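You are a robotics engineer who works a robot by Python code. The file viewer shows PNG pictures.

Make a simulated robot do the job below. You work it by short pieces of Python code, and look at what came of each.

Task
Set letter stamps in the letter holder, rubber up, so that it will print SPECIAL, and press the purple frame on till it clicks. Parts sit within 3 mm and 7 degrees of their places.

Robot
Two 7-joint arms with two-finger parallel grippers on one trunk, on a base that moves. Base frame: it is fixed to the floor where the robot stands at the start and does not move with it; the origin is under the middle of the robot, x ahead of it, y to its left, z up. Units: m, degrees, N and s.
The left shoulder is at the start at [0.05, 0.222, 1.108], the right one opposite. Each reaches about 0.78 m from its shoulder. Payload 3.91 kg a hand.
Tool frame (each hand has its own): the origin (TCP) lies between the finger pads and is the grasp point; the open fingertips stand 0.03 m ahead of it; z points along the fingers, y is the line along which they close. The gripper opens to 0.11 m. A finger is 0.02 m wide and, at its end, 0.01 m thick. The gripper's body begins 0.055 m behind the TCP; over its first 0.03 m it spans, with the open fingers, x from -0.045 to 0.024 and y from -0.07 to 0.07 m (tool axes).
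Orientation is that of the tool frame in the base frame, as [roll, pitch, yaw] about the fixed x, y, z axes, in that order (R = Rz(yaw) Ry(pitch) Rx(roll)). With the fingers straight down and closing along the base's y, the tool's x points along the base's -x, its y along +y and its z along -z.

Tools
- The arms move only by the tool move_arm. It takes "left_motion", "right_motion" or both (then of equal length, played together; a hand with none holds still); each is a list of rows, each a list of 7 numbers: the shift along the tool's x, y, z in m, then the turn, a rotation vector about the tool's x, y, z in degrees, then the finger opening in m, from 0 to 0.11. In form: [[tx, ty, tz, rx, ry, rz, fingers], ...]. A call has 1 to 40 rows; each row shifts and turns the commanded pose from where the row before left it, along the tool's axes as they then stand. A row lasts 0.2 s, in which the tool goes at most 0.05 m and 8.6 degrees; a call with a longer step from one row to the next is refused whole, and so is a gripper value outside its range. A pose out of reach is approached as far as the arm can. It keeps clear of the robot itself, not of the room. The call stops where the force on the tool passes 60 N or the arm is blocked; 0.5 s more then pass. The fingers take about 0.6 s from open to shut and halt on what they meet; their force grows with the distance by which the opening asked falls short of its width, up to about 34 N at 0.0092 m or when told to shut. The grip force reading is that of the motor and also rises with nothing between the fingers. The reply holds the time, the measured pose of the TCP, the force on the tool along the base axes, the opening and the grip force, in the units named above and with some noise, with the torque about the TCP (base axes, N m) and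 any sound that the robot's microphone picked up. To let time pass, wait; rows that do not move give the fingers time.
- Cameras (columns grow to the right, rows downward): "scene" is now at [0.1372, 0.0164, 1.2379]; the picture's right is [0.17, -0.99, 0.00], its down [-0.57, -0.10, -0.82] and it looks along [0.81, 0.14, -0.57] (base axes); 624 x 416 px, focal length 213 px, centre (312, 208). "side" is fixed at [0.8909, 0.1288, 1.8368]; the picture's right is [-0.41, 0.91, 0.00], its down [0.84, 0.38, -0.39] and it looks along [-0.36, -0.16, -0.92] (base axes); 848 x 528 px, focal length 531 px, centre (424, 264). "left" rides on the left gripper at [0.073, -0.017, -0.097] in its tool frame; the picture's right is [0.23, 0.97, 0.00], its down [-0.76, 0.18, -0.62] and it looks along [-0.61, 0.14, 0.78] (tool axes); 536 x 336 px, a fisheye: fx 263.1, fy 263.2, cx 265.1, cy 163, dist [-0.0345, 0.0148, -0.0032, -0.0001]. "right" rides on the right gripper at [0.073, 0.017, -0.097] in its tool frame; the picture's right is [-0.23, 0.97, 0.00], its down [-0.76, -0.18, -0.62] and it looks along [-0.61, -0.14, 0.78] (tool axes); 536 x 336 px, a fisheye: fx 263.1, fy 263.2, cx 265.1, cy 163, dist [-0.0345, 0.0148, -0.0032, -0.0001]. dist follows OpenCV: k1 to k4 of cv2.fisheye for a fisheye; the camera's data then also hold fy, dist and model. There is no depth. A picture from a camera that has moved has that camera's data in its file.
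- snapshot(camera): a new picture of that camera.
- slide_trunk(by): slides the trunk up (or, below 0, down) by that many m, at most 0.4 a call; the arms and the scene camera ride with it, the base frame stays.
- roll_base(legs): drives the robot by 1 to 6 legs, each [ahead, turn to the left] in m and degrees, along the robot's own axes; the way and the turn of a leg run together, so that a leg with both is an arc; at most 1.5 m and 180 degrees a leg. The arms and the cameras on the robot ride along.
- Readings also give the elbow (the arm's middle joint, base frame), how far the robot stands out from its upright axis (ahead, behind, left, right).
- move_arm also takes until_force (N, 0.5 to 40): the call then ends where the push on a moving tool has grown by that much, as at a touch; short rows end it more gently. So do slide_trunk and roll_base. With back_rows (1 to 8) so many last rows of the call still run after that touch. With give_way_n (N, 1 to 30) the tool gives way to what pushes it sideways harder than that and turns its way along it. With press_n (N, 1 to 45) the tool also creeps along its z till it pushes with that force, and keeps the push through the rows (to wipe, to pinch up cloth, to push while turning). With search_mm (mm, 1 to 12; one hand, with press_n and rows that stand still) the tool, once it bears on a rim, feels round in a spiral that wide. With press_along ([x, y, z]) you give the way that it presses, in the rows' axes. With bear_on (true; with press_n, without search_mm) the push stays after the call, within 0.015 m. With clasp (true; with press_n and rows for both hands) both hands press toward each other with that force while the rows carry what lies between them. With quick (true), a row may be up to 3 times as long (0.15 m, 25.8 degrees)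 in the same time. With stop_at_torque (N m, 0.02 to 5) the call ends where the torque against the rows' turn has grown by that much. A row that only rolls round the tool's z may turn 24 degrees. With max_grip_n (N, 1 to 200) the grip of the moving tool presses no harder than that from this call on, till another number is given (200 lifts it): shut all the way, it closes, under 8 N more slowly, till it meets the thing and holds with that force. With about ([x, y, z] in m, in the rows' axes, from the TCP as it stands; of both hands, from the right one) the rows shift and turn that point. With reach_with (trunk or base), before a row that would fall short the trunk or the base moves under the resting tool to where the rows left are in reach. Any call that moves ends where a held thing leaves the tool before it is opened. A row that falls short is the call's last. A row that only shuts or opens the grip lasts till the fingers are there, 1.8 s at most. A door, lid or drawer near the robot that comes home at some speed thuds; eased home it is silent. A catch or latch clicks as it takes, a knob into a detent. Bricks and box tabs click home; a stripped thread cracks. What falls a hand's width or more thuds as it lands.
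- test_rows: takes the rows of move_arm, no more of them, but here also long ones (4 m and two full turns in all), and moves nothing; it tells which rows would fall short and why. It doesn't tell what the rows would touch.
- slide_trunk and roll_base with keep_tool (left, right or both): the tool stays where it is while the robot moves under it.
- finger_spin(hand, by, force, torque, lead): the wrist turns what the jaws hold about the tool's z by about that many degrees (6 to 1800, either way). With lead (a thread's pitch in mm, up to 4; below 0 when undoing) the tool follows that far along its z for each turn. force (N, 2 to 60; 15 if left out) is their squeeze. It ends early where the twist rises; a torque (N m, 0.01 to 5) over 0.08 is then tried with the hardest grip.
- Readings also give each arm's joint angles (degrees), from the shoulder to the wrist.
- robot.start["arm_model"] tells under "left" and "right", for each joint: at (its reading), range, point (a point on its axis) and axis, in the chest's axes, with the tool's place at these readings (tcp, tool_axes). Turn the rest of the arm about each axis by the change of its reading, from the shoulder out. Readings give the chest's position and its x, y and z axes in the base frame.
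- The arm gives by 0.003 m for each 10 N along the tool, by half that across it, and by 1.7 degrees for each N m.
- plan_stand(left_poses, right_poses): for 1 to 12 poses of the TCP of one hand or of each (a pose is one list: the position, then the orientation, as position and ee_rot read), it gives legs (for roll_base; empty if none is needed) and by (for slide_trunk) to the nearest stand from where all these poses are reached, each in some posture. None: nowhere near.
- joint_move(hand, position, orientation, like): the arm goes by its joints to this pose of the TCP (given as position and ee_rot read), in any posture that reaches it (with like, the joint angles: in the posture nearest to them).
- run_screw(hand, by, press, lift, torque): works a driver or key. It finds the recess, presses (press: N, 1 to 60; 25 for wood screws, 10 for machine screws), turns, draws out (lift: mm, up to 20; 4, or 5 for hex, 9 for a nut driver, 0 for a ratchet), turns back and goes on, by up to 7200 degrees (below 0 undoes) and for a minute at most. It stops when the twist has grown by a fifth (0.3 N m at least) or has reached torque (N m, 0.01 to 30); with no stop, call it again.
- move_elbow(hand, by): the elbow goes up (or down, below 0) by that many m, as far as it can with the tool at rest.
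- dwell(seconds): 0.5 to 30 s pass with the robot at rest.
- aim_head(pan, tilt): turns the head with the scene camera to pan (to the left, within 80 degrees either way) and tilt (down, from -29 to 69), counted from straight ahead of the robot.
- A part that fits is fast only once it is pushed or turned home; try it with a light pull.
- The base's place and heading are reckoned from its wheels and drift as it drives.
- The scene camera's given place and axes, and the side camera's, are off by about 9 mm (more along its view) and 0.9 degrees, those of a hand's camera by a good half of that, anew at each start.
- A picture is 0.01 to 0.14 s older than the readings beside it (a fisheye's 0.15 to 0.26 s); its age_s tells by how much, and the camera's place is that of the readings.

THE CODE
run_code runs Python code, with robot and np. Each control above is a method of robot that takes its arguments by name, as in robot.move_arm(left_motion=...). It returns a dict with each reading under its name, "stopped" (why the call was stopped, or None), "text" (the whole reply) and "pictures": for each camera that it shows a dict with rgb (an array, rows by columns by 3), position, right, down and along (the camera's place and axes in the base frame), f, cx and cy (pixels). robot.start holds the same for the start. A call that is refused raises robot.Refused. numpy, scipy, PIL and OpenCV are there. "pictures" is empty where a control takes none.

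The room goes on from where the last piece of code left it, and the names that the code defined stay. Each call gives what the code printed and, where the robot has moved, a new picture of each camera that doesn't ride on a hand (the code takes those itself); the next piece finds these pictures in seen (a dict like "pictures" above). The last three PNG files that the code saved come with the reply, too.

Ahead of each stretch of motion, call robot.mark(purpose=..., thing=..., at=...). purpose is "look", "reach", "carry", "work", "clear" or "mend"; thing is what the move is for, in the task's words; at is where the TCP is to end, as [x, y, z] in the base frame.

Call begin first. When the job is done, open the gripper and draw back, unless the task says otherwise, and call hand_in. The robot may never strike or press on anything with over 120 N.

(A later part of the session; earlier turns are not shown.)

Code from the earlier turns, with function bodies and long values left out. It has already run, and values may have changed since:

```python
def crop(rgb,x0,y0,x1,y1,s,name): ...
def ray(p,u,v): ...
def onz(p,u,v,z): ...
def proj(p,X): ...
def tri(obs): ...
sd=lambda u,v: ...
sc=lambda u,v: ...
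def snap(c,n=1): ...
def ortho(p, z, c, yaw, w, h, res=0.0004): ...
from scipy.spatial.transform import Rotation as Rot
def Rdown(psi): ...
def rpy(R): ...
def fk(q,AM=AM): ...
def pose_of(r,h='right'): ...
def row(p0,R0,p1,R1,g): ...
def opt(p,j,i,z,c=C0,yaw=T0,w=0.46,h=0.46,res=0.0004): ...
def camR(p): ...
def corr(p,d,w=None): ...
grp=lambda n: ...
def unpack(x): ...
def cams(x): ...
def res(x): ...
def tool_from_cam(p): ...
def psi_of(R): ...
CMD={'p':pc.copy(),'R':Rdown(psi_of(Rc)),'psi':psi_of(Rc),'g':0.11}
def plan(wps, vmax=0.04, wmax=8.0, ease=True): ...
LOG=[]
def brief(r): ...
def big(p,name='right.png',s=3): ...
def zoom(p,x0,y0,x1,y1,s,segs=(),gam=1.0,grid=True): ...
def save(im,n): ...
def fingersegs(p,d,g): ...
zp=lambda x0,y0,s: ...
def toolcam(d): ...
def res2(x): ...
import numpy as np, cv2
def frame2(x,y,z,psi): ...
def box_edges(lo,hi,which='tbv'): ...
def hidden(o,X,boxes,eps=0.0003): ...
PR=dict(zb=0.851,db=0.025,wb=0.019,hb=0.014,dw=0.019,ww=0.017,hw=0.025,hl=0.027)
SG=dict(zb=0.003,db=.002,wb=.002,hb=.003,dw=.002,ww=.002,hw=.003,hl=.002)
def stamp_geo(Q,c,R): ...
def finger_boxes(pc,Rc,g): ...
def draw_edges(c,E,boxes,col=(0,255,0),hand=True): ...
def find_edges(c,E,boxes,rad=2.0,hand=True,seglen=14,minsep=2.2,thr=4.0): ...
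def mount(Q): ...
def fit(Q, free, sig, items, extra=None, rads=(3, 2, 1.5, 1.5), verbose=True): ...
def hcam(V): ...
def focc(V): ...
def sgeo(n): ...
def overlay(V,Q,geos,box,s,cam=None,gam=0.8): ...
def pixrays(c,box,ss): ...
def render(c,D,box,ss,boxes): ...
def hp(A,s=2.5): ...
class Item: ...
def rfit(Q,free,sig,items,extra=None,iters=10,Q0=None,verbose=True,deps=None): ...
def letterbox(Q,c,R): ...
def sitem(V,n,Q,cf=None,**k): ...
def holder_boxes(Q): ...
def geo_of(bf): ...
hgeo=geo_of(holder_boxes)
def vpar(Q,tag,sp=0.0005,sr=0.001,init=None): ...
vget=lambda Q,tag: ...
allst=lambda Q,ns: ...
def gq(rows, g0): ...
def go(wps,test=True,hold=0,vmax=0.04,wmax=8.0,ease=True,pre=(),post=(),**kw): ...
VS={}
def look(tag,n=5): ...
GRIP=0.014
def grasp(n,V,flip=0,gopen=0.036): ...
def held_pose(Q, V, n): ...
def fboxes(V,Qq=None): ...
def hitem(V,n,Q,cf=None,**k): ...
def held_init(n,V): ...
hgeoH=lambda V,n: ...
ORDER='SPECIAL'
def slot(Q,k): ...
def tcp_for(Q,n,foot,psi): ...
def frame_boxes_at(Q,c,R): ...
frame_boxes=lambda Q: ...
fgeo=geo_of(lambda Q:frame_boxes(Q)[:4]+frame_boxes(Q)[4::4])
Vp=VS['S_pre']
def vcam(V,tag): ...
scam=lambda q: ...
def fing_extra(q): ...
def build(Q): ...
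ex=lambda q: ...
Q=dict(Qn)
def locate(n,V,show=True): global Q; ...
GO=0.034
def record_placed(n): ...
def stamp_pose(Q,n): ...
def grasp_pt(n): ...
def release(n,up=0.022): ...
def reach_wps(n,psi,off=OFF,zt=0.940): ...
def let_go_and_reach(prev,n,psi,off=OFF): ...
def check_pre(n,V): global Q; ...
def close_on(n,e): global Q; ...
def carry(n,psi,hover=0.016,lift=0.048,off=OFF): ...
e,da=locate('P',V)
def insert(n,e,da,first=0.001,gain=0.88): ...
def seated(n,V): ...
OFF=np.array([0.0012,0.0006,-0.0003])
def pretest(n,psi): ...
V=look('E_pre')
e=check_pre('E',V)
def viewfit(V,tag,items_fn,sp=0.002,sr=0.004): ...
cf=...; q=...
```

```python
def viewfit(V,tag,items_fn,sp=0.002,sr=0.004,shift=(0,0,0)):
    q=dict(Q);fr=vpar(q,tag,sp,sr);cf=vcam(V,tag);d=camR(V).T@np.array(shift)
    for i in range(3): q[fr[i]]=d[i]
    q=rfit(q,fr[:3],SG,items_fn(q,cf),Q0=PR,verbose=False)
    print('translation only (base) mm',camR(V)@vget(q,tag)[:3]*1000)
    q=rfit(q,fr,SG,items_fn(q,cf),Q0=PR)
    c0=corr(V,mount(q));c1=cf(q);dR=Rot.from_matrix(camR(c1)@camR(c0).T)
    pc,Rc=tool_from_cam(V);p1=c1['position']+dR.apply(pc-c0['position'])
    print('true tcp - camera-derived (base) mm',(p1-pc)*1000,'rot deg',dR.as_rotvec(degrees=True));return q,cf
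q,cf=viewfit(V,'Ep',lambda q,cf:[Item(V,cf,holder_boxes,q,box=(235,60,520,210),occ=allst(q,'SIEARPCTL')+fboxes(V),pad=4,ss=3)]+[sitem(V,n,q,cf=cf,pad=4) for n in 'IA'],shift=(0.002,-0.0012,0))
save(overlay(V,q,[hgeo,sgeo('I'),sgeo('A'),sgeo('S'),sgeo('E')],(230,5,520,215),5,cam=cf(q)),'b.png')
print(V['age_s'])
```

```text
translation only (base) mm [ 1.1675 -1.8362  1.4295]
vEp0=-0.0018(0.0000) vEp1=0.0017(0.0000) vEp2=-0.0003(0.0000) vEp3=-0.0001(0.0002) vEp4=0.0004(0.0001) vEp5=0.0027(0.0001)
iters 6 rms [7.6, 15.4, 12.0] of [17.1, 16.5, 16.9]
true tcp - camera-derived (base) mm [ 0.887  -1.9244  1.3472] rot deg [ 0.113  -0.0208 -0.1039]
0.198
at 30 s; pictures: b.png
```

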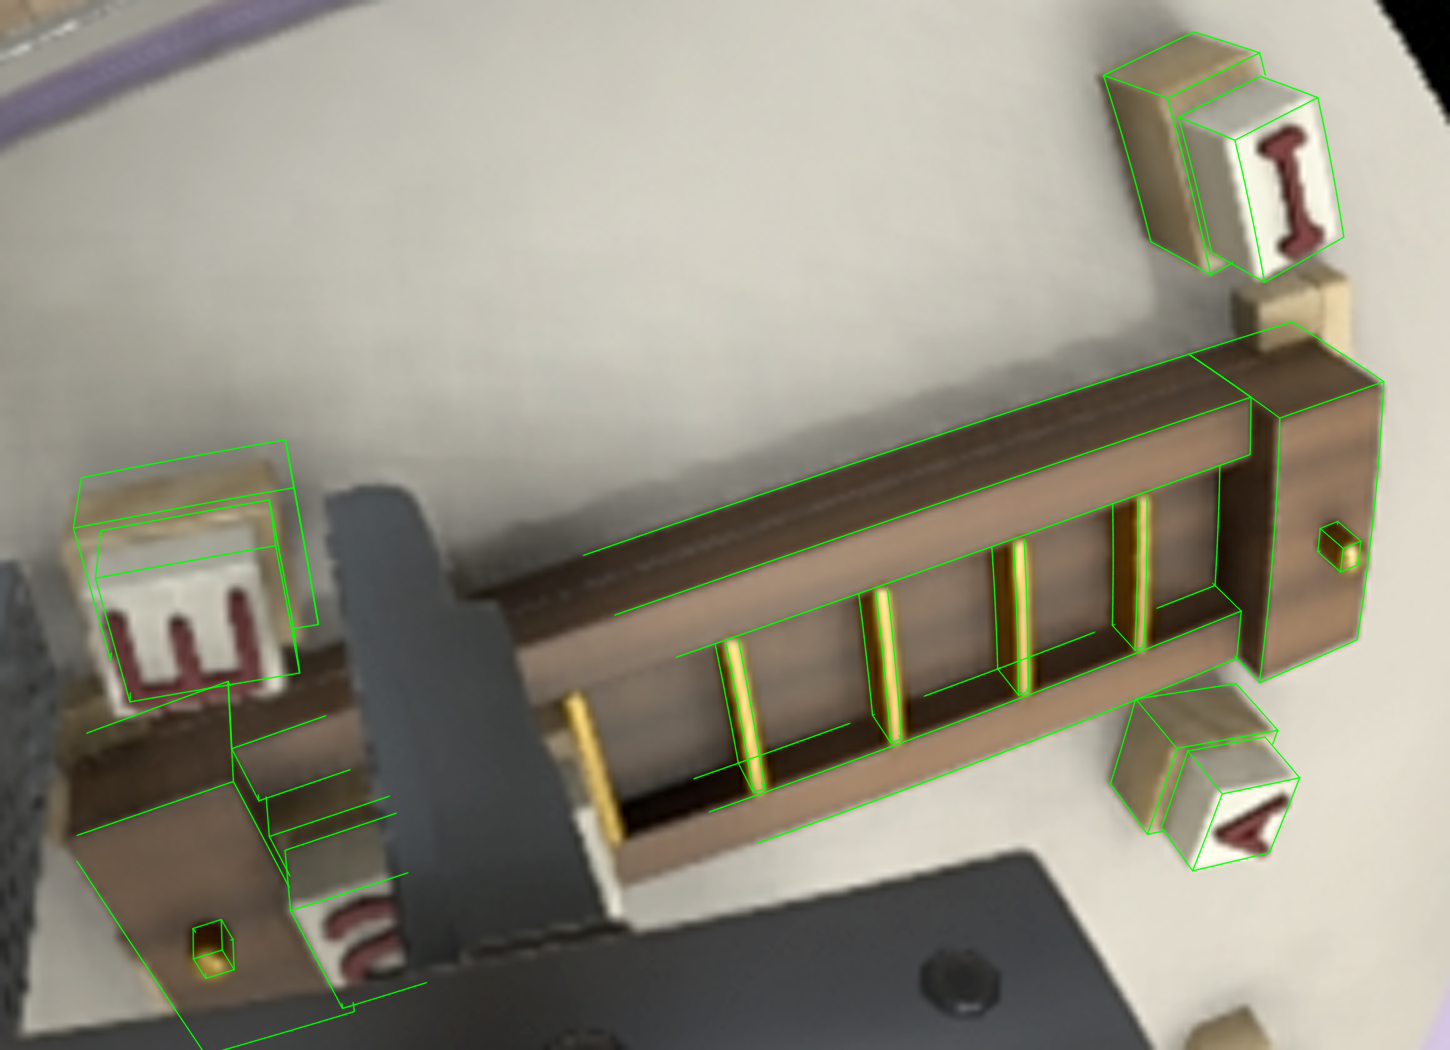

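```python
Q['Ex'],Q['Ey']=0.6623,-0.1493
def close_on(n,e,dz=0):
    t=CMD['p']+np.r_[e[:2],dz] if np.linalg.norm(e[:2])>0.0008 else CMD['p']+[0,0,dz]
    robot.mark(purpose="reach",thing="letter stamp "+n,at=[float(x) for x in grasp_pt(n)])
    rows=[row(CMD['p'],CMD['R'],t,CMD['R'],GRIP),[0,0,0,0,0,0,GRIP],[0,0,0,0,0,0,GRIP]]
    r=robot.move_arm(right_motion=rows);brief(r);LOG.append(r);CMD.update(p=t,g=GRIP)
    V=look(n+'_grip');held_init(n,V)
    global Q
    for _ in range(2): Q=rfit(Q,['h'+n+k for k in ('x','y','a')],SG,[hitem(V,n,Q,pad=4)],Q0=PR,verbose=_==1)
    save(overlay(V,Q,[hgeoH(V,n)],(220,80,320,160),7),'a.png')
    assert 0.0175<r['right_opening']<0.0205
    return V
V=close_on('E',e)
q,cf=viewfit(V,'Eg',lambda q,cf:[Item(V,cf,holder_boxes,q,box=(235,60,520,210),occ=allst(q,'SIEARPCTL')+fboxes(V),pad=4,ss=3)]+[sitem(V,n,q,cf=cf,pad=4) for n in 'IA'],shift=(0.001,-0.0015,0.001))
save(overlay(V,q,[hgeo,sgeo('I'),sgeo('A'),sgeo('S'),sgeo('E')],(230,5,520,215),5,cam=cf(q)),'b.png')
```

```text
t 31.0 pos [0.6618, -0.1474, 0.8937] rot [179.9, 0.1, -175.1] F [0.0, -0.4, 0.5] M [0.0, 0.01, 0.01] open 0.0249 grip 33.9 q [112.1, 94.3, -116.5, 137.8, -94.5, 88.1, -110.4] chest [0.257, 0.0037, 1.1052]
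    ["right joints allow a turn about the tool's z of: [280.0, -60.0]", 'stops so far: 1'] None
E_grip tool [ 0.6599 -0.1479  0.8968] psi 94.92 tilt [0.1021 0.0397] meas-cmd mm [-1.1985  1.9781 -1.1345] 0.16 reading-meas [ 1.938   0.5077 -3.125 ]
hEx=-0.0003(0.0000) hEy=-0.0001(0.0001) hEa=-0.0159(0.3169)
iters 4 rms [7.3] of [9.8]
Traceback (most recent call last):
  File "code29", line 13, in <module>
    V=close_on('E',e)
  File "code29", line 11, in close_on
    assert 0.0175<r['right_opening']<0.0205
           ^^^^^^^^^^^^^^^^^^^^^^^^^^^^^^^^
AssertionError
at 31 s; pictures: scene, side, a.png
```

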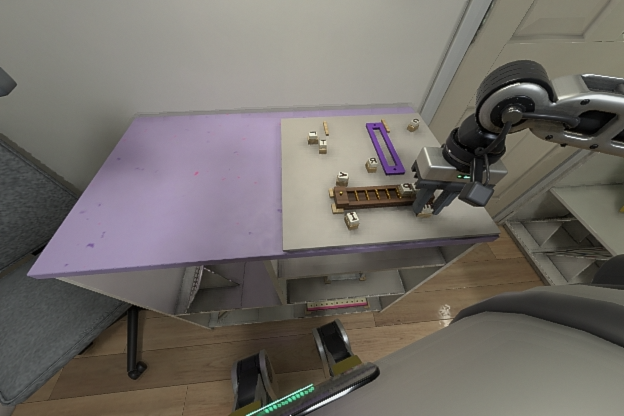

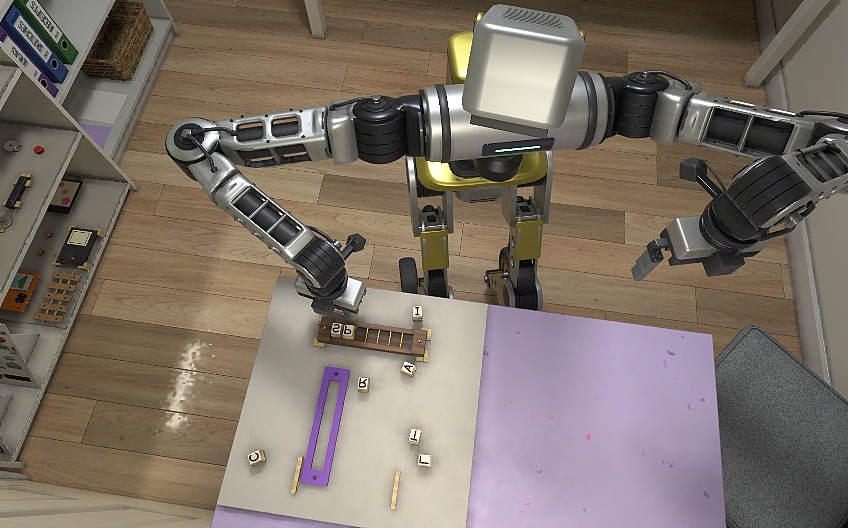

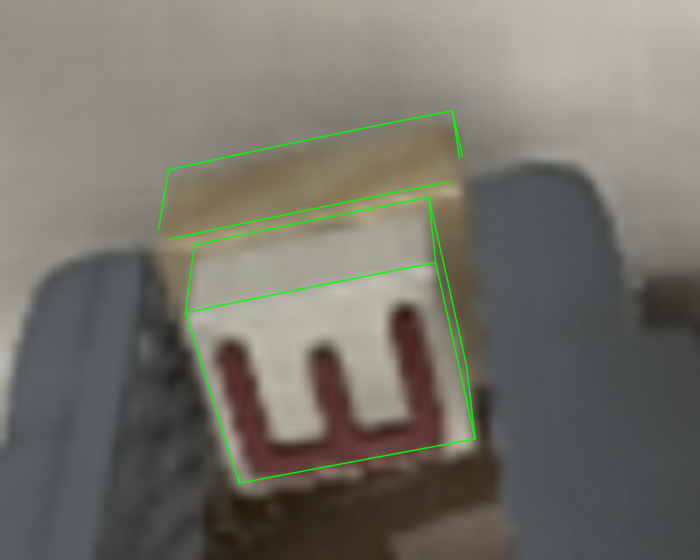

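```python
def grasp_pt(n): return np.array([Q[n+'x'],Q[n+'y'],0.9012])
robot.mark(purpose="mend",thing="letter stamp E",at=[float(x) for x in grasp_pt('E')])
r=robot.move_arm(right_motion=[[0,0,0,0,0,0,0.029],[0,0,-0.004,0,0,0,0.029],[0,0,0,0,0,0,0.029],[0,0,0,0,0,0,GRIP],[0,0,0,0,0,0,GRIP]]);brief(r);LOG.append(r);CMD['p']=CMD['p']+[0,0,0.004]
V=look('E_grip');held_init('E',V)
for _ in range(2): Q=rfit(Q,['hE'+k for k in ('x','y','a')],SG,[hitem(V,'E',Q,pad=4)],Q0=PR,verbose=_==1)
save(overlay(V,Q,[hgeoH(V,'E')],(220,80,320,160),7),'a.png')
q,cf=viewfit(V,'Eg',lambda q,cf:[Item(V,cf,holder_boxes,q,box=(235,60,520,210),occ=allst(q,'SIEARPCTL')+fboxes(V),pad=4,ss=3)]+[sitem(V,n,q,cf=cf,pad=4) for n in 'IA'],shift=(0.001,-0.0015,0.001))
save(overlay(V,q,[hgeo,sgeo('I'),sgeo('A'),sgeo('S'),sgeo('E')],(230,5,520,215),5,cam=cf(q)),'b.png')
```

```text
t 32.9 pos [0.6615, -0.147, 0.9008] rot [179.9, 0.2, -175.1] F [0.0, 0.1, 2.1] M [-0.05, -0.04, -0.02] open 0.019 grip 17.5 q [112.4, 94.4, -115.7, 137.9, -93.8, 88.9, -110.5] chest [0.2568, 0.0037, 1.1052]
    ["right joints allow a turn about the tool's z of: [280.0, -60.0]", 'stops so far: 1'] None
E_grip tool [ 0.6619 -0.1494  0.9011] psi 94.90 tilt [0.2245 0.0935] meas-cmd mm [ 0.8038  0.4371 -0.8854] 0.14 reading-meas [-0.3642  2.4488 -0.2741]
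hEx=-0.0004(0.0001) hEy=-0.0003(0.0001) hEa=-0.7024(0.4181)
iters 1 rms [5.3] of [6.5]
translation only (base) mm [-1.9455 -1.4743  0.7118]
vEg0=-0.0004(0.0000) vEg1=-0.0013(0.0000) vEg2=-0.0003(0.0000) vEg3=0.0006(0.0002) vEg4=-0.0002(0.0001) vEg5=0.0014(0.0001)
iters 9 rms [7.8, 14.2, 11.6] of [17.2, 16.5, 16.9]
true tcp - camera-derived (base) mm [-1.32   -0.2758 -0.6568] rot deg [ 0.0471  0.0287 -0.0687]
at 33 s; pictures: scene, side, a.png, b.png
```

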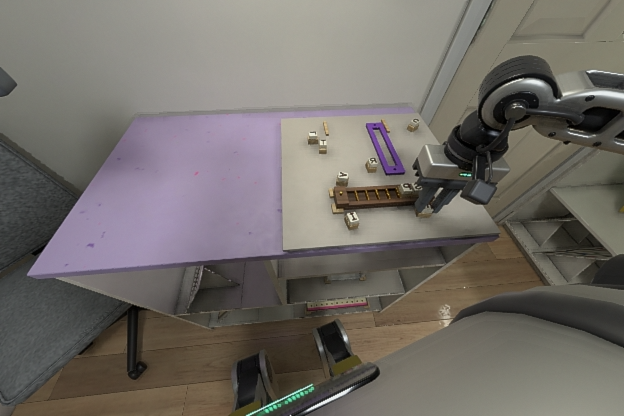

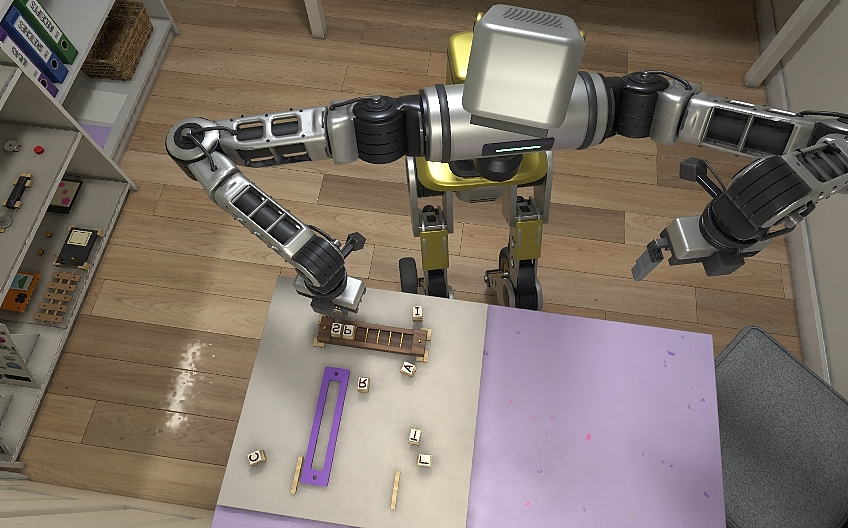

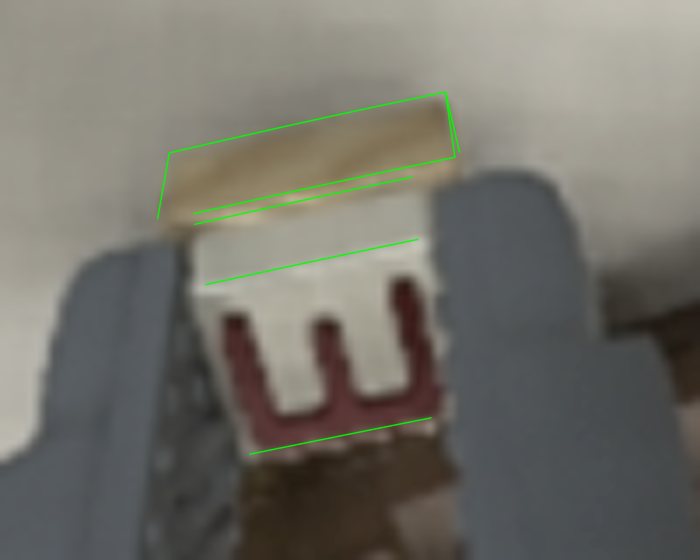

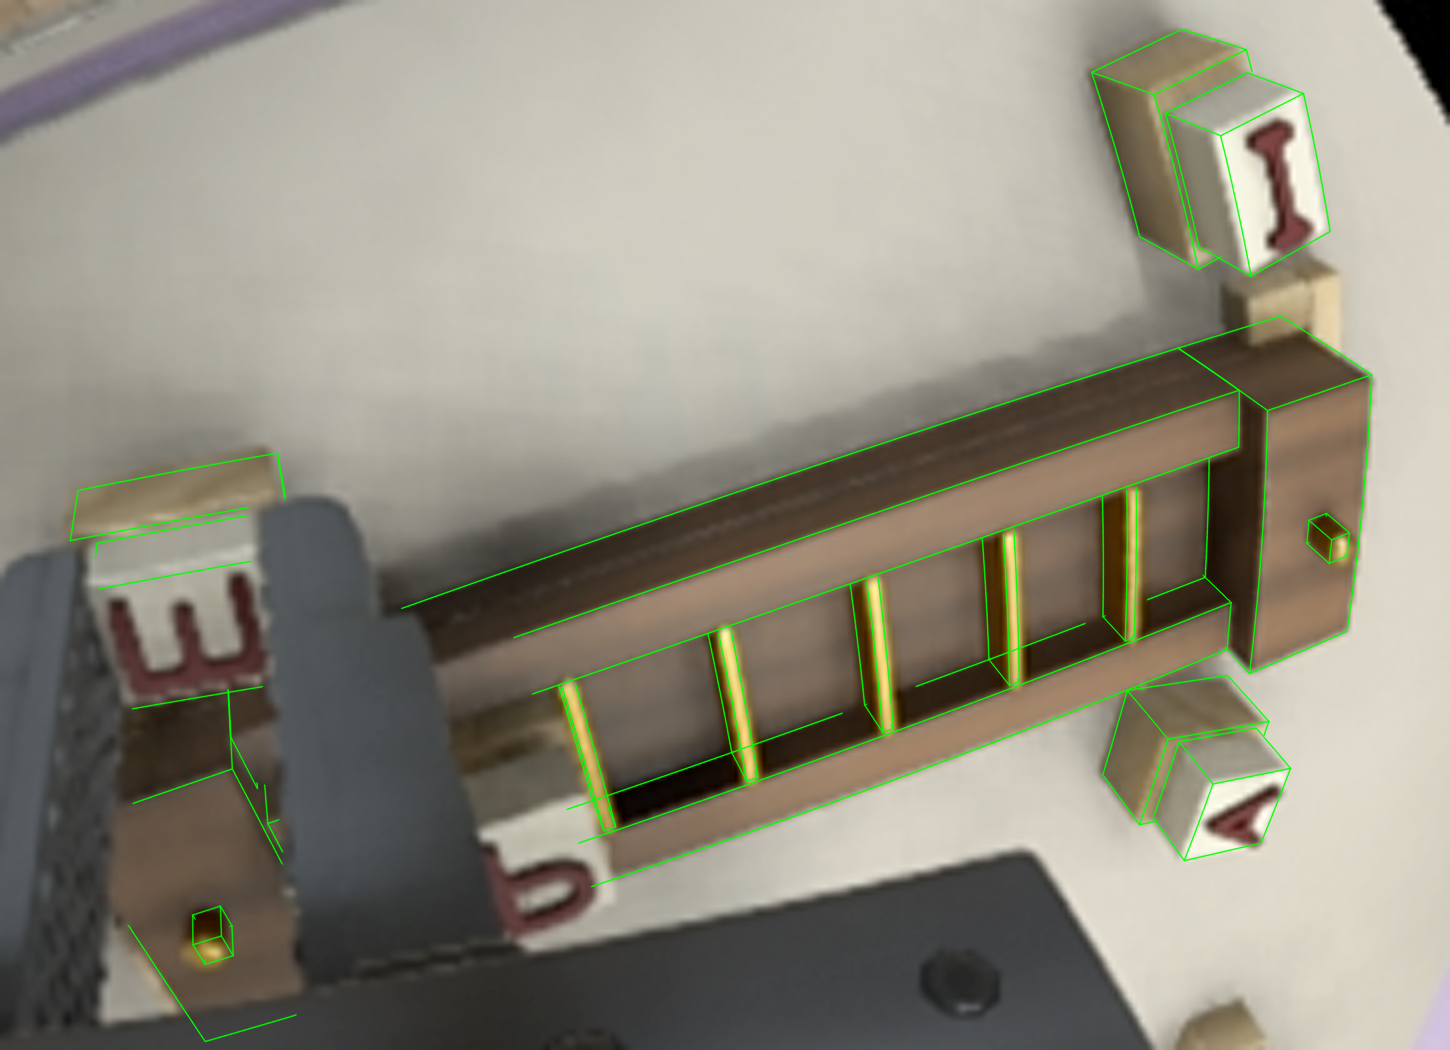

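```python
OFF=np.array([0.0005,0.0005,-0.0004])
def look(tag,n=5):
    V=snap('right',n);V['g']=LOG[-1]['right_opening'];V['cmd']=dict(CMD);VS[tag]=V;pc,Rc=tool_from_cam(V)
    off=pc-CMD['p'];V['raw']=np.array(V['position']);V['position']=V['raw']-0.75*(off-OFF)
    print(tag,'cmd',CMD['p'],'psi %.2f'%CMD['psi'],'dpsi %.2f'%((psi_of(Rc)-CMD['psi']+180)%360-180),'tilt',np.degrees(Rc[:2,2]),'cam-cmd mm',off*1000,'reading-cmd',(np.array(LOG[-1]['right_position'])-CMD['p'])*1000)
    return V
def shifted(V,q):
    W=dict(V);W['position']=V['position']+np.array([q['dx'],q['dy'],q['dz']]);return W
def holder_view(V,n=None,box=(150,0,380,200),sz=0.0003):
    q=dict(Q,dx=0.,dy=0.,dz=0.)
    occ=allst(Q,[m for m in 'SIEARPCTL' if m!=n])+fboxes(V)+(stamp_geo(Q,*held_pose(Q,V,n))[1] if n else [])
    cf=lambda q:corr(shifted(V,q),mount(q));q0=dict(q)
    it=Item(V,cf,holder_boxes,q,box=box,occ=occ,pad=5,ss=3,wt=0.4)
    best=min(((float(np.sum(it.resid(dict(q,dx=a,dy=b))**2)),a,b) for a in np.arange(-2,2.1,1)*.001 for b in np.arange(-2,2.1,1)*.001))
    q.update(dx=best[1],dy=best[2])
    q=rfit(q,['dx','dy','dz'],dict(dx=.002,dy=.002,dz=sz),[it],Q0=q0,verbose=False)
    W=shifted(V,q);print('  view shift mm',np.array([q['dx'],q['dy'],q['dz']])*1000,'true-cmd',(tool_from_cam(W)[0]-V['cmd']['p'])*1000);return W
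def locate(n,V,refit=True):
    global Q
    if refit:
        for _ in range(2): Q=rfit(Q,['h'+n+k for k in ('x','y','a')],SG,[hitem(V,n,Q,pad=4)],Q0=PR,verbose=False)
    W=holder_view(V,n);V['W']=W
    c,R=held_pose(Q,W,n);s_=slot(Q,ORDER.index(n));RH=frame2(0,0,0,Q['Ha'])[1]
    da=(np.degrees(np.arctan2(R[1,0],R[0,0]))-Q['Ha']+90)%180-90
    print(n,'in hand mm',np.array([Q['h'+n+k] for k in 'xyz'])*1000,'%.2f'%Q['h'+n+'a'],'foot-slot (u,v,z) mm',RH.T@(c-s_)*1000,'yaw %.2f'%da)
    save(overlay(W,Q,[hgeoH(W,n),hgeo],(190,10,350,190),6),'b.png')
    return c-s_,da
for tag,n in (('S_hov','S'),('S_in','S'),('P_hov','P'),('P_in','P')):
    print(tag);holder_view(VS[tag],n,sz=0.002)
Q['hf']=0.0074
Q['hEz']=PR['hEz']=0.0500
r=carry('E',Q['Ha'],off=OFF);V=look('E_hov');e,da=locate('E',V)
```

```text
S_hov
  view shift mm [-0.4265 -0.4276  0.0769] true-cmd [ 1.8183  0.6023 -0.0058]
S_in
  view shift mm [-0.2813 -0.3439 -0.5152] true-cmd [1.6341 0.6364 0.653 ]
P_hov
  view shift mm [-1.1528  1.873  -1.1749] true-cmd [-0.3786  1.5322 -1.982 ]
P_in
  view shift mm [-0.255  -0.2803  0.0431] true-cmd [ 0.4592  0.8169 -1.0617]
t 36.0 pos [0.6919, -0.086, 0.9232] rot [-179.8, -0.2, 106.0] F [0.0, -0.3, -0.1] M [-0.02, -0.02, 0.01] open 0.019 grip 18.1 q [117.3, 76.6, -118.8, 128.8, -86.4, 84.6, -25.0] chest [0.2572, 0.0023, 1.1084]
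    ["right joints allow a turn about the tool's z of: [190.0, -140.0]", 'stops so far: 1'] None
E_hov cmd [ 0.6911 -0.089   0.9248] psi 15.68 dpsi 0.27 tilt [-0.1492 -0.0238] cam-cmd mm [ 0.731   2.1369 -0.3614] reading-cmd [ 0.7723  3.0385 -1.5831]
  view shift mm [0.9562 0.2377 0.0592] true-cmd [ 1.5139  1.1469 -0.3311]
E in hand mm [-0.716  -0.3368 50.    ] -0.38 foot-slot (u,v,z) mm [ 0.9906  0.0597 16.0697] yaw 0.65
at 36 s; pictures: scene, side, b.png
```

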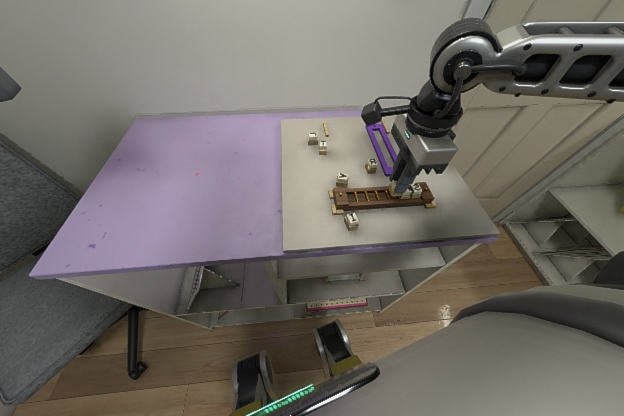

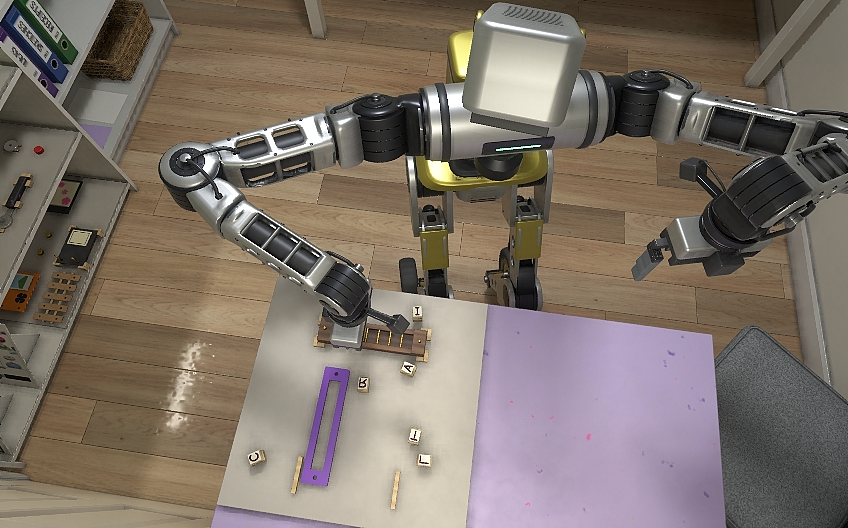

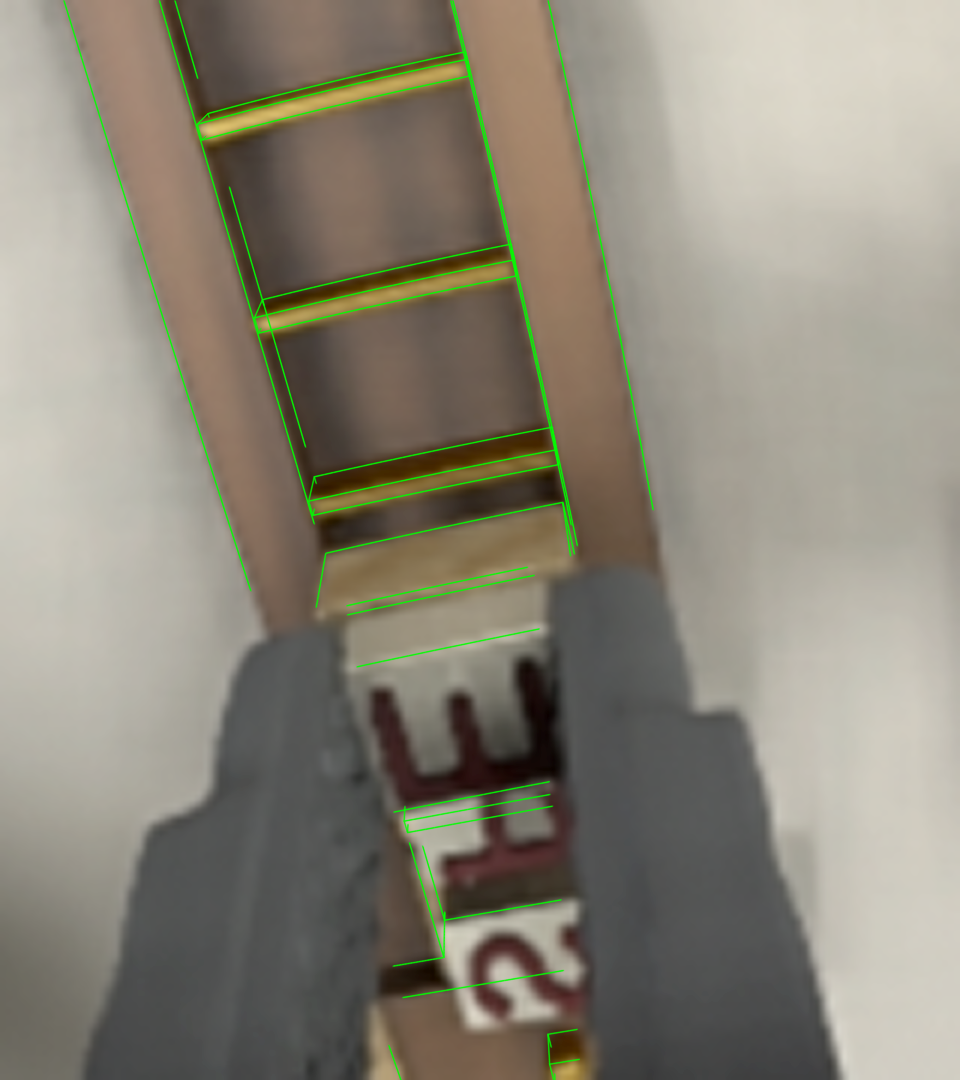

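```python
Q['hEy']=-0.0001;Q['hEa']=0.0
e,da=locate('E',V,refit=False)
r=insert('E',e,da);V=look('E_in');e,da=locate('E',V,refit=False)
```

```text
view shift mm [0.9557 0.2373 0.0585] true-cmd [ 1.5134  1.1465 -0.3319]
E in hand mm [-0.716 -0.1   50.   ] 0.00 foot-slot (u,v,z) mm [ 1.2268  0.0605 16.0683] yaw 0.27
t 37.8 pos [0.6899, -0.087, 0.9072] rot [-179.8, 0.1, 105.4] F [0.9, -0.5, 3.0] M [-0.02, -0.07, -0.02] open 0.019 grip 18.1 q [115.0, 76.6, -119.8, 129.1, -89.0, 82.3, -24.0] chest [0.257, 0.0022, 1.1084]
    ["right joints allow a turn about the tool's z of: [190.0, -140.0]", 'stops so far: 1'] None
E_in cmd [ 0.6901 -0.0894  0.9084] psi 15.55 dpsi 0.04 tilt [-0.0521  0.0208] cam-cmd mm [-0.047   2.6337  0.0551] reading-cmd [-0.2027  2.3816 -1.2148]
  view shift mm [0.8276 0.2779 0.1451] true-cmd [ 1.1908  1.3113 -0.1411]
E in hand mm [-0.716 -0.1   50.   ] 0.00 foot-slot (u,v,z) mm [-0.0312  0.2683 -0.1098] yaw -0.09
at 38 s; pictures: scene, side, b.png
```

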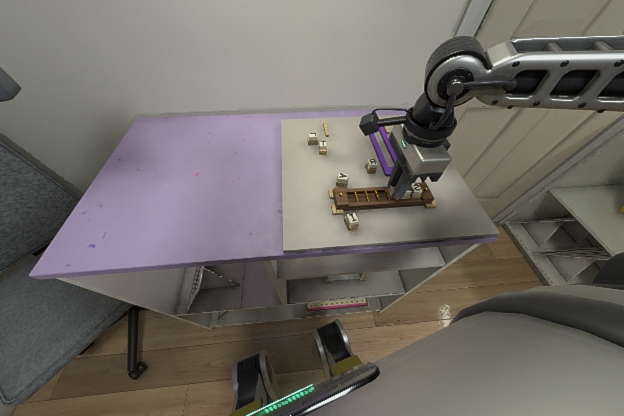

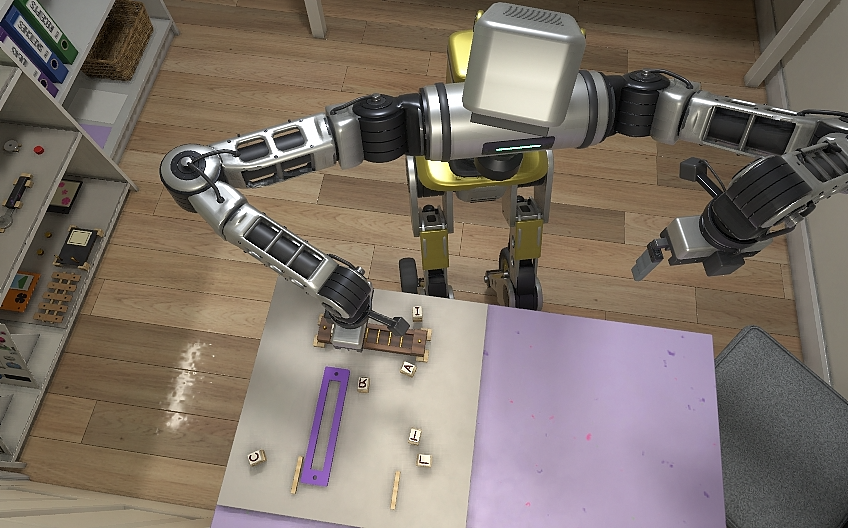

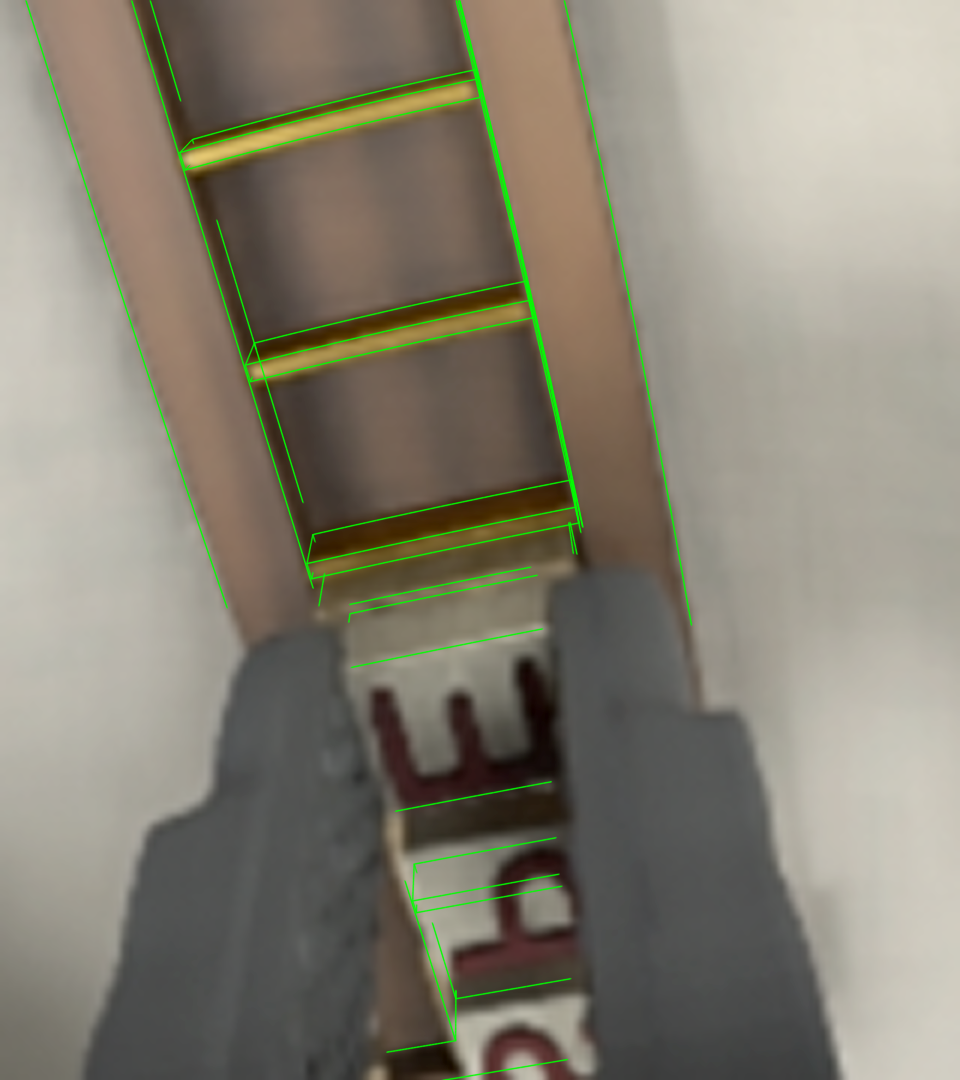

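```python
def trial(n,psi,psi2):
    sv=dict(CMD)
    w_,t_=reach_wps(n,psi,OFF);rows,q=plan(w_,0.028);n1=len(rows)
    CMD.update(p=q[:3].copy(),psi=q[3],R=Rdown(q[3]))
    t=slot(Q,ORDER.index(n))+[0,0,0.05]
    rows2,q=plan([(q[:3]+[0,0,.048],psi,GO),(t+[0,0,.04],psi2,GO),(t,psi2,GO)],0.04);CMD.update(sv)
    print(n,psi,psi2,n1,len(rows2),'| reach:',robot.test_rows(right_motion=rows)['text'].replace('\n',' '))
    if n1+len(rows2)<=40: print('   all:',robot.test_rows(right_motion=rows+rows2)['text'].replace('\n',' '))
trial('C',Q['Ca'],Q['Ha']);trial('C',Q['Ca']-180,Q['Ha']-180)
# is the S point-symmetric?
Vg=VS['S_grip'];c,R=held_pose(Q,Vg,'S');a=ortho(corr(Vg,mount(Q)),c[2]+0.027,c,np.degrees(np.arctan2(R[1,0],R[0,0])),0.024,0.024,0.00005)
c,R=frame2(0.5729,0.0617,Q['zb'],23.7);b=ortho(corr(Vp,mount(Q)),c[2]+0.027,c,23.7,0.024,0.024,0.00005)
g=lambda x:(255*(x/255.)**.6).astype(np.uint8)
save(np.vstack([np.hstack([g(a),g(a)[::-1,::-1]]),np.hstack([g(b),g(b)[::-1,::-1]])]),'a.png')
```

```text
C 138.7075466393704 15.68105057774675 18 19 | reach: right hand would fall short: row 15, 16, 17 (row 15: joint 7 at its end (1 is at the shoulder); short by 0.014 m and 6.0 degrees; another posture of the arm reaches the last pose; with reach_with the robot looks for a place from which the rows are in reach)
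   all: right hand would fall short: row 15, 16, 17 (row 15: joint 7 at its end (1 is at the shoulder); short by 0.014 m and 6.0 degrees; another posture of the arm reaches the last pose; with reach_with the robot looks for a place from which the rows are in reach)
C -41.292453360629594 -164.31894942225324 13 19 | reach: every row is in reach
   all: every row is in reach
at 38 s; pictures: scene, side, a.png
```

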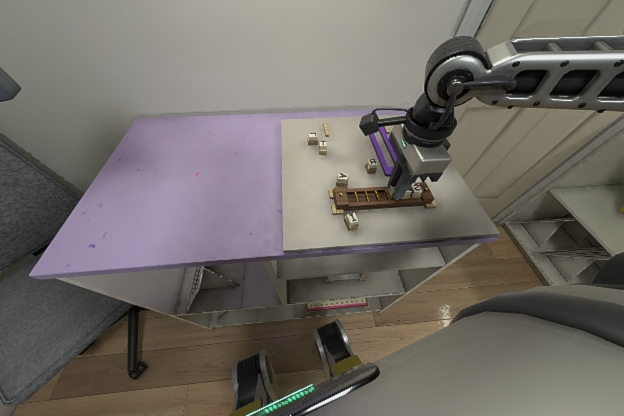

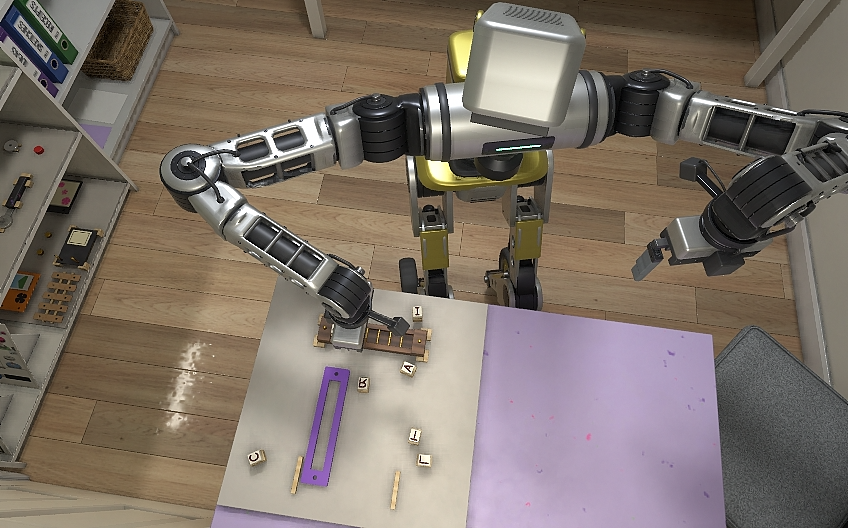

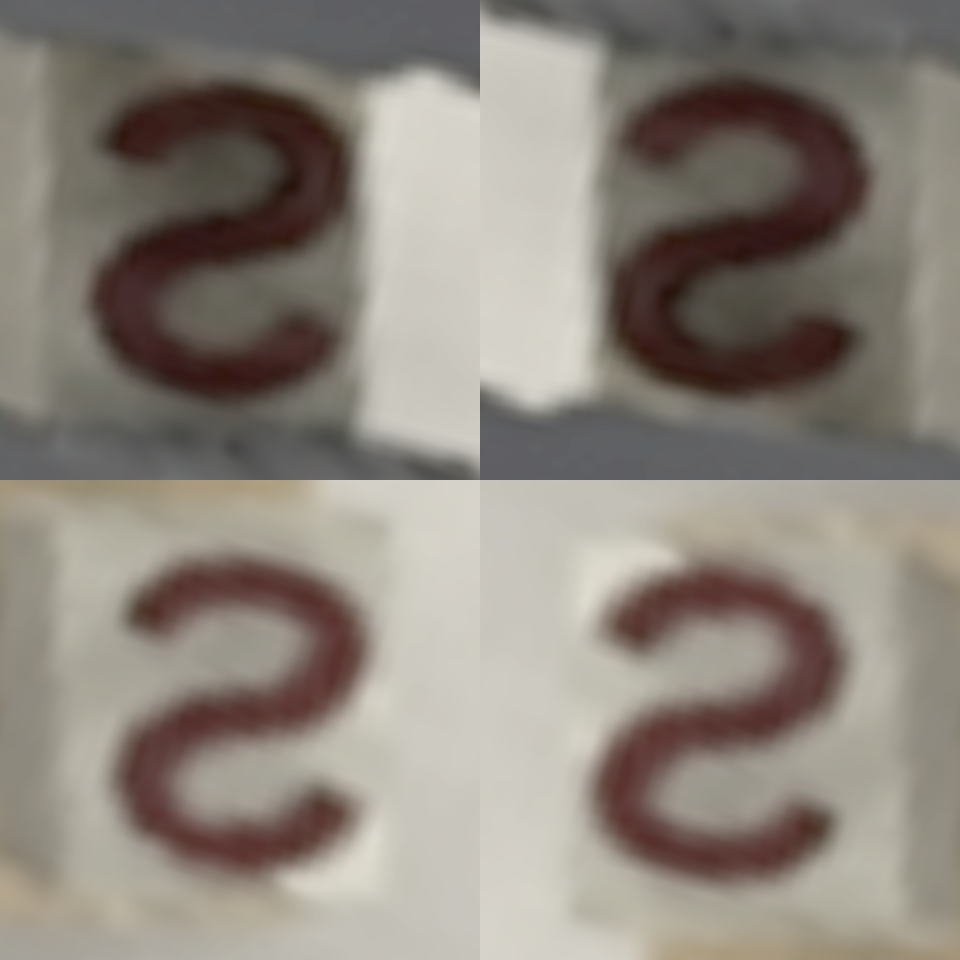

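```python
def grasp_pt(n): return np.array([Q[n+'x'],Q[n+'y'],0.9014])
def let_go_and_reach(prev,n,psi,off=OFF):
    w,t=reach_wps(n,psi,off)
    robot.mark(purpose="clear",thing="letter stamp "+prev,at=[float(x) for x in CMD['p']])
    r=robot.move_arm(right_motion=[[0,0,0,0,0,0,GO]]);CMD['g']=GO;brief(r);record_placed(prev)
    robot.mark(purpose="reach",thing="letter stamp "+n,at=[float(x) for x in t+off])
    return go(w,vmax=0.028,hold=2)
r=let_go_and_reach('E','C',Q['Ca']-180,OFF);V=look('C_pre');e=check_pre('C',V);big(V)
```

```text
t 38.4 pos [0.6919, -0.088, 0.9057] rot [-179.8, 0.1, 105.4] F [0.2, 0.1, -0.1] M [0.03, -0.05, 0.0] open 0.0343 grip 0.1 q [114.8, 76.6, -119.9, 129.2, -89.1, 82.2, -23.9] chest [0.2571, 0.0022, 1.1083]
    ["right joints allow a turn about the tool's z of: [190.0, -140.0]", 'stops so far: 1'] None
t 41.6 pos [0.957, -0.1535, 0.9001] rot [-179.8, 0.2, 48.6] F [0.8, 0.5, 0.1] M [0.01, -0.04, -0.01] open 0.0343 grip 0.0 q [100.7, 53.3, -116.7, 51.9, -73.5, 80.0, -22.4] chest [0.2584, 0.0032, 1.1073]
    ["right joints allow a turn about the tool's z of: [200.0, -150.0]", 'stops so far: 1'] None
C_pre cmd [ 0.9568 -0.1554  0.9018] psi -41.29 dpsi -0.15 tilt [-0.074   0.0526] cam-cmd mm [ 0.7162  1.6632 -0.961 ] reading-cmd [ 0.2037  1.9413 -1.7   ]
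C moved by fit [-0.2435 -1.8667 -0.9766] stamp - tool (tool axes) mm [-1.8099  1.2458 -0.1419] yaw -0.82
at 42 s; pictures: scene, side, a.png, right.png
```

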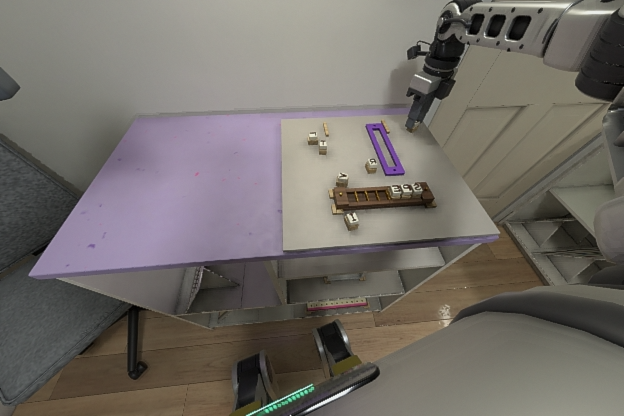

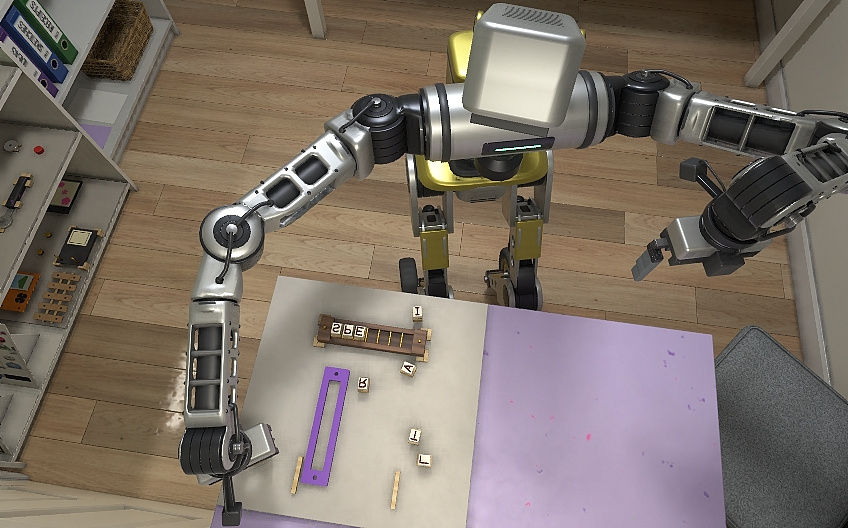

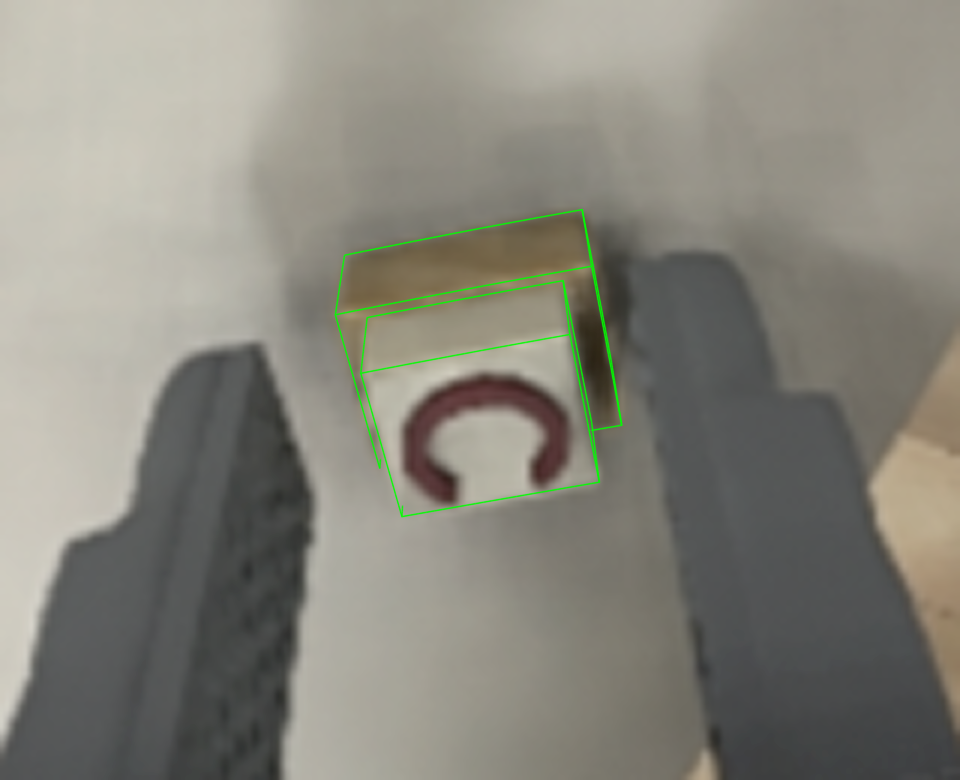

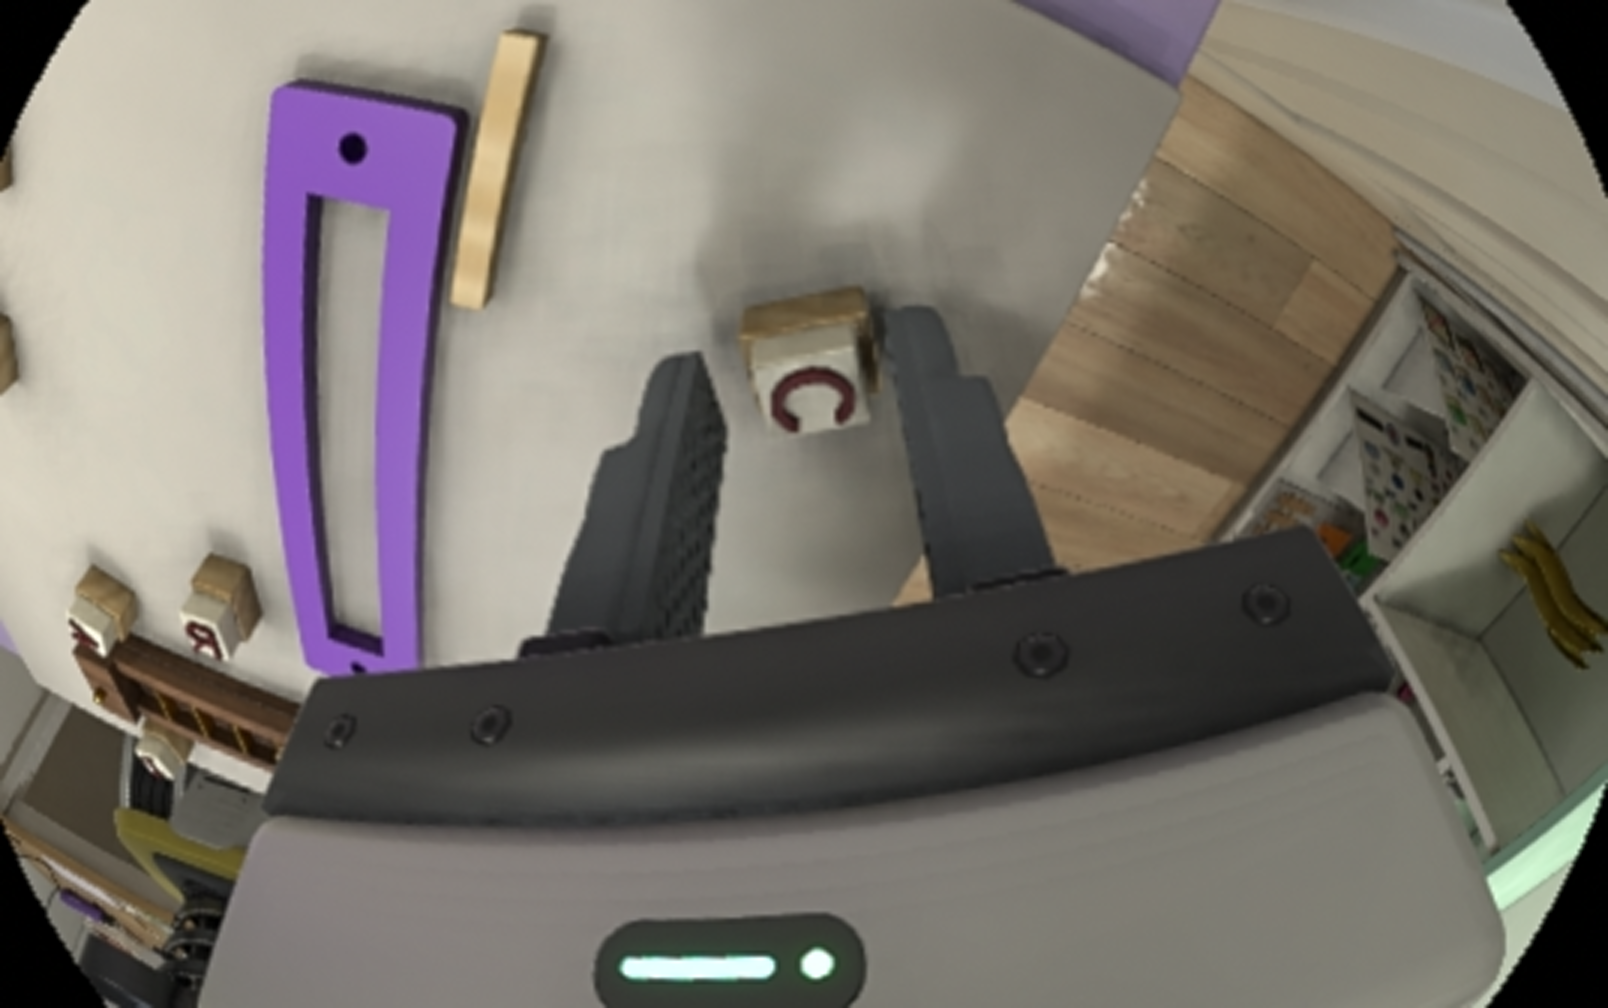

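```python
def view_by(V,mk,sz=0.0015):
    q=dict(Q,dx=0.,dy=0.,dz=0.);q0=dict(q);cf=lambda q:corr(shifted(V,q),mount(q))
    for _ in range(2): q=rfit(q,['dx','dy','dz'],dict(dx=.002,dy=.002,dz=sz),mk(q,cf),Q0=q0,verbose=False)
    W=shifted(V,q);print('  view shift mm',np.array([q['dx'],q['dy'],q['dz']])*1000,'true',tool_from_cam(W)[0],'true-cmd',(tool_from_cam(W)[0]-V['cmd']['p'])*1000);return W
W=view_by(V,lambda q,cf:[Item(V,cf,frame_boxes,q,box=(75,15,170,230),pad=4,ss=3)])
e=check_pre('C',W)
save(overlay(W,Q,[fgeo,sgeo('C'),sgeo('R'),hgeo],(10,10,320,270),4),'b.png')
```

```text
view shift mm [ 0.3723  1.4019 -0.3673] true [ 0.9577 -0.1532  0.9009] true-cmd [ 0.9264  2.1927 -0.9075]
C moved by fit [ 0.5598  1.4173 -0.0109] stamp - tool (tool axes) mm [-1.6743  1.3755 -0.5094] yaw -0.83
at 42 s; pictures: a.png, b.png
```

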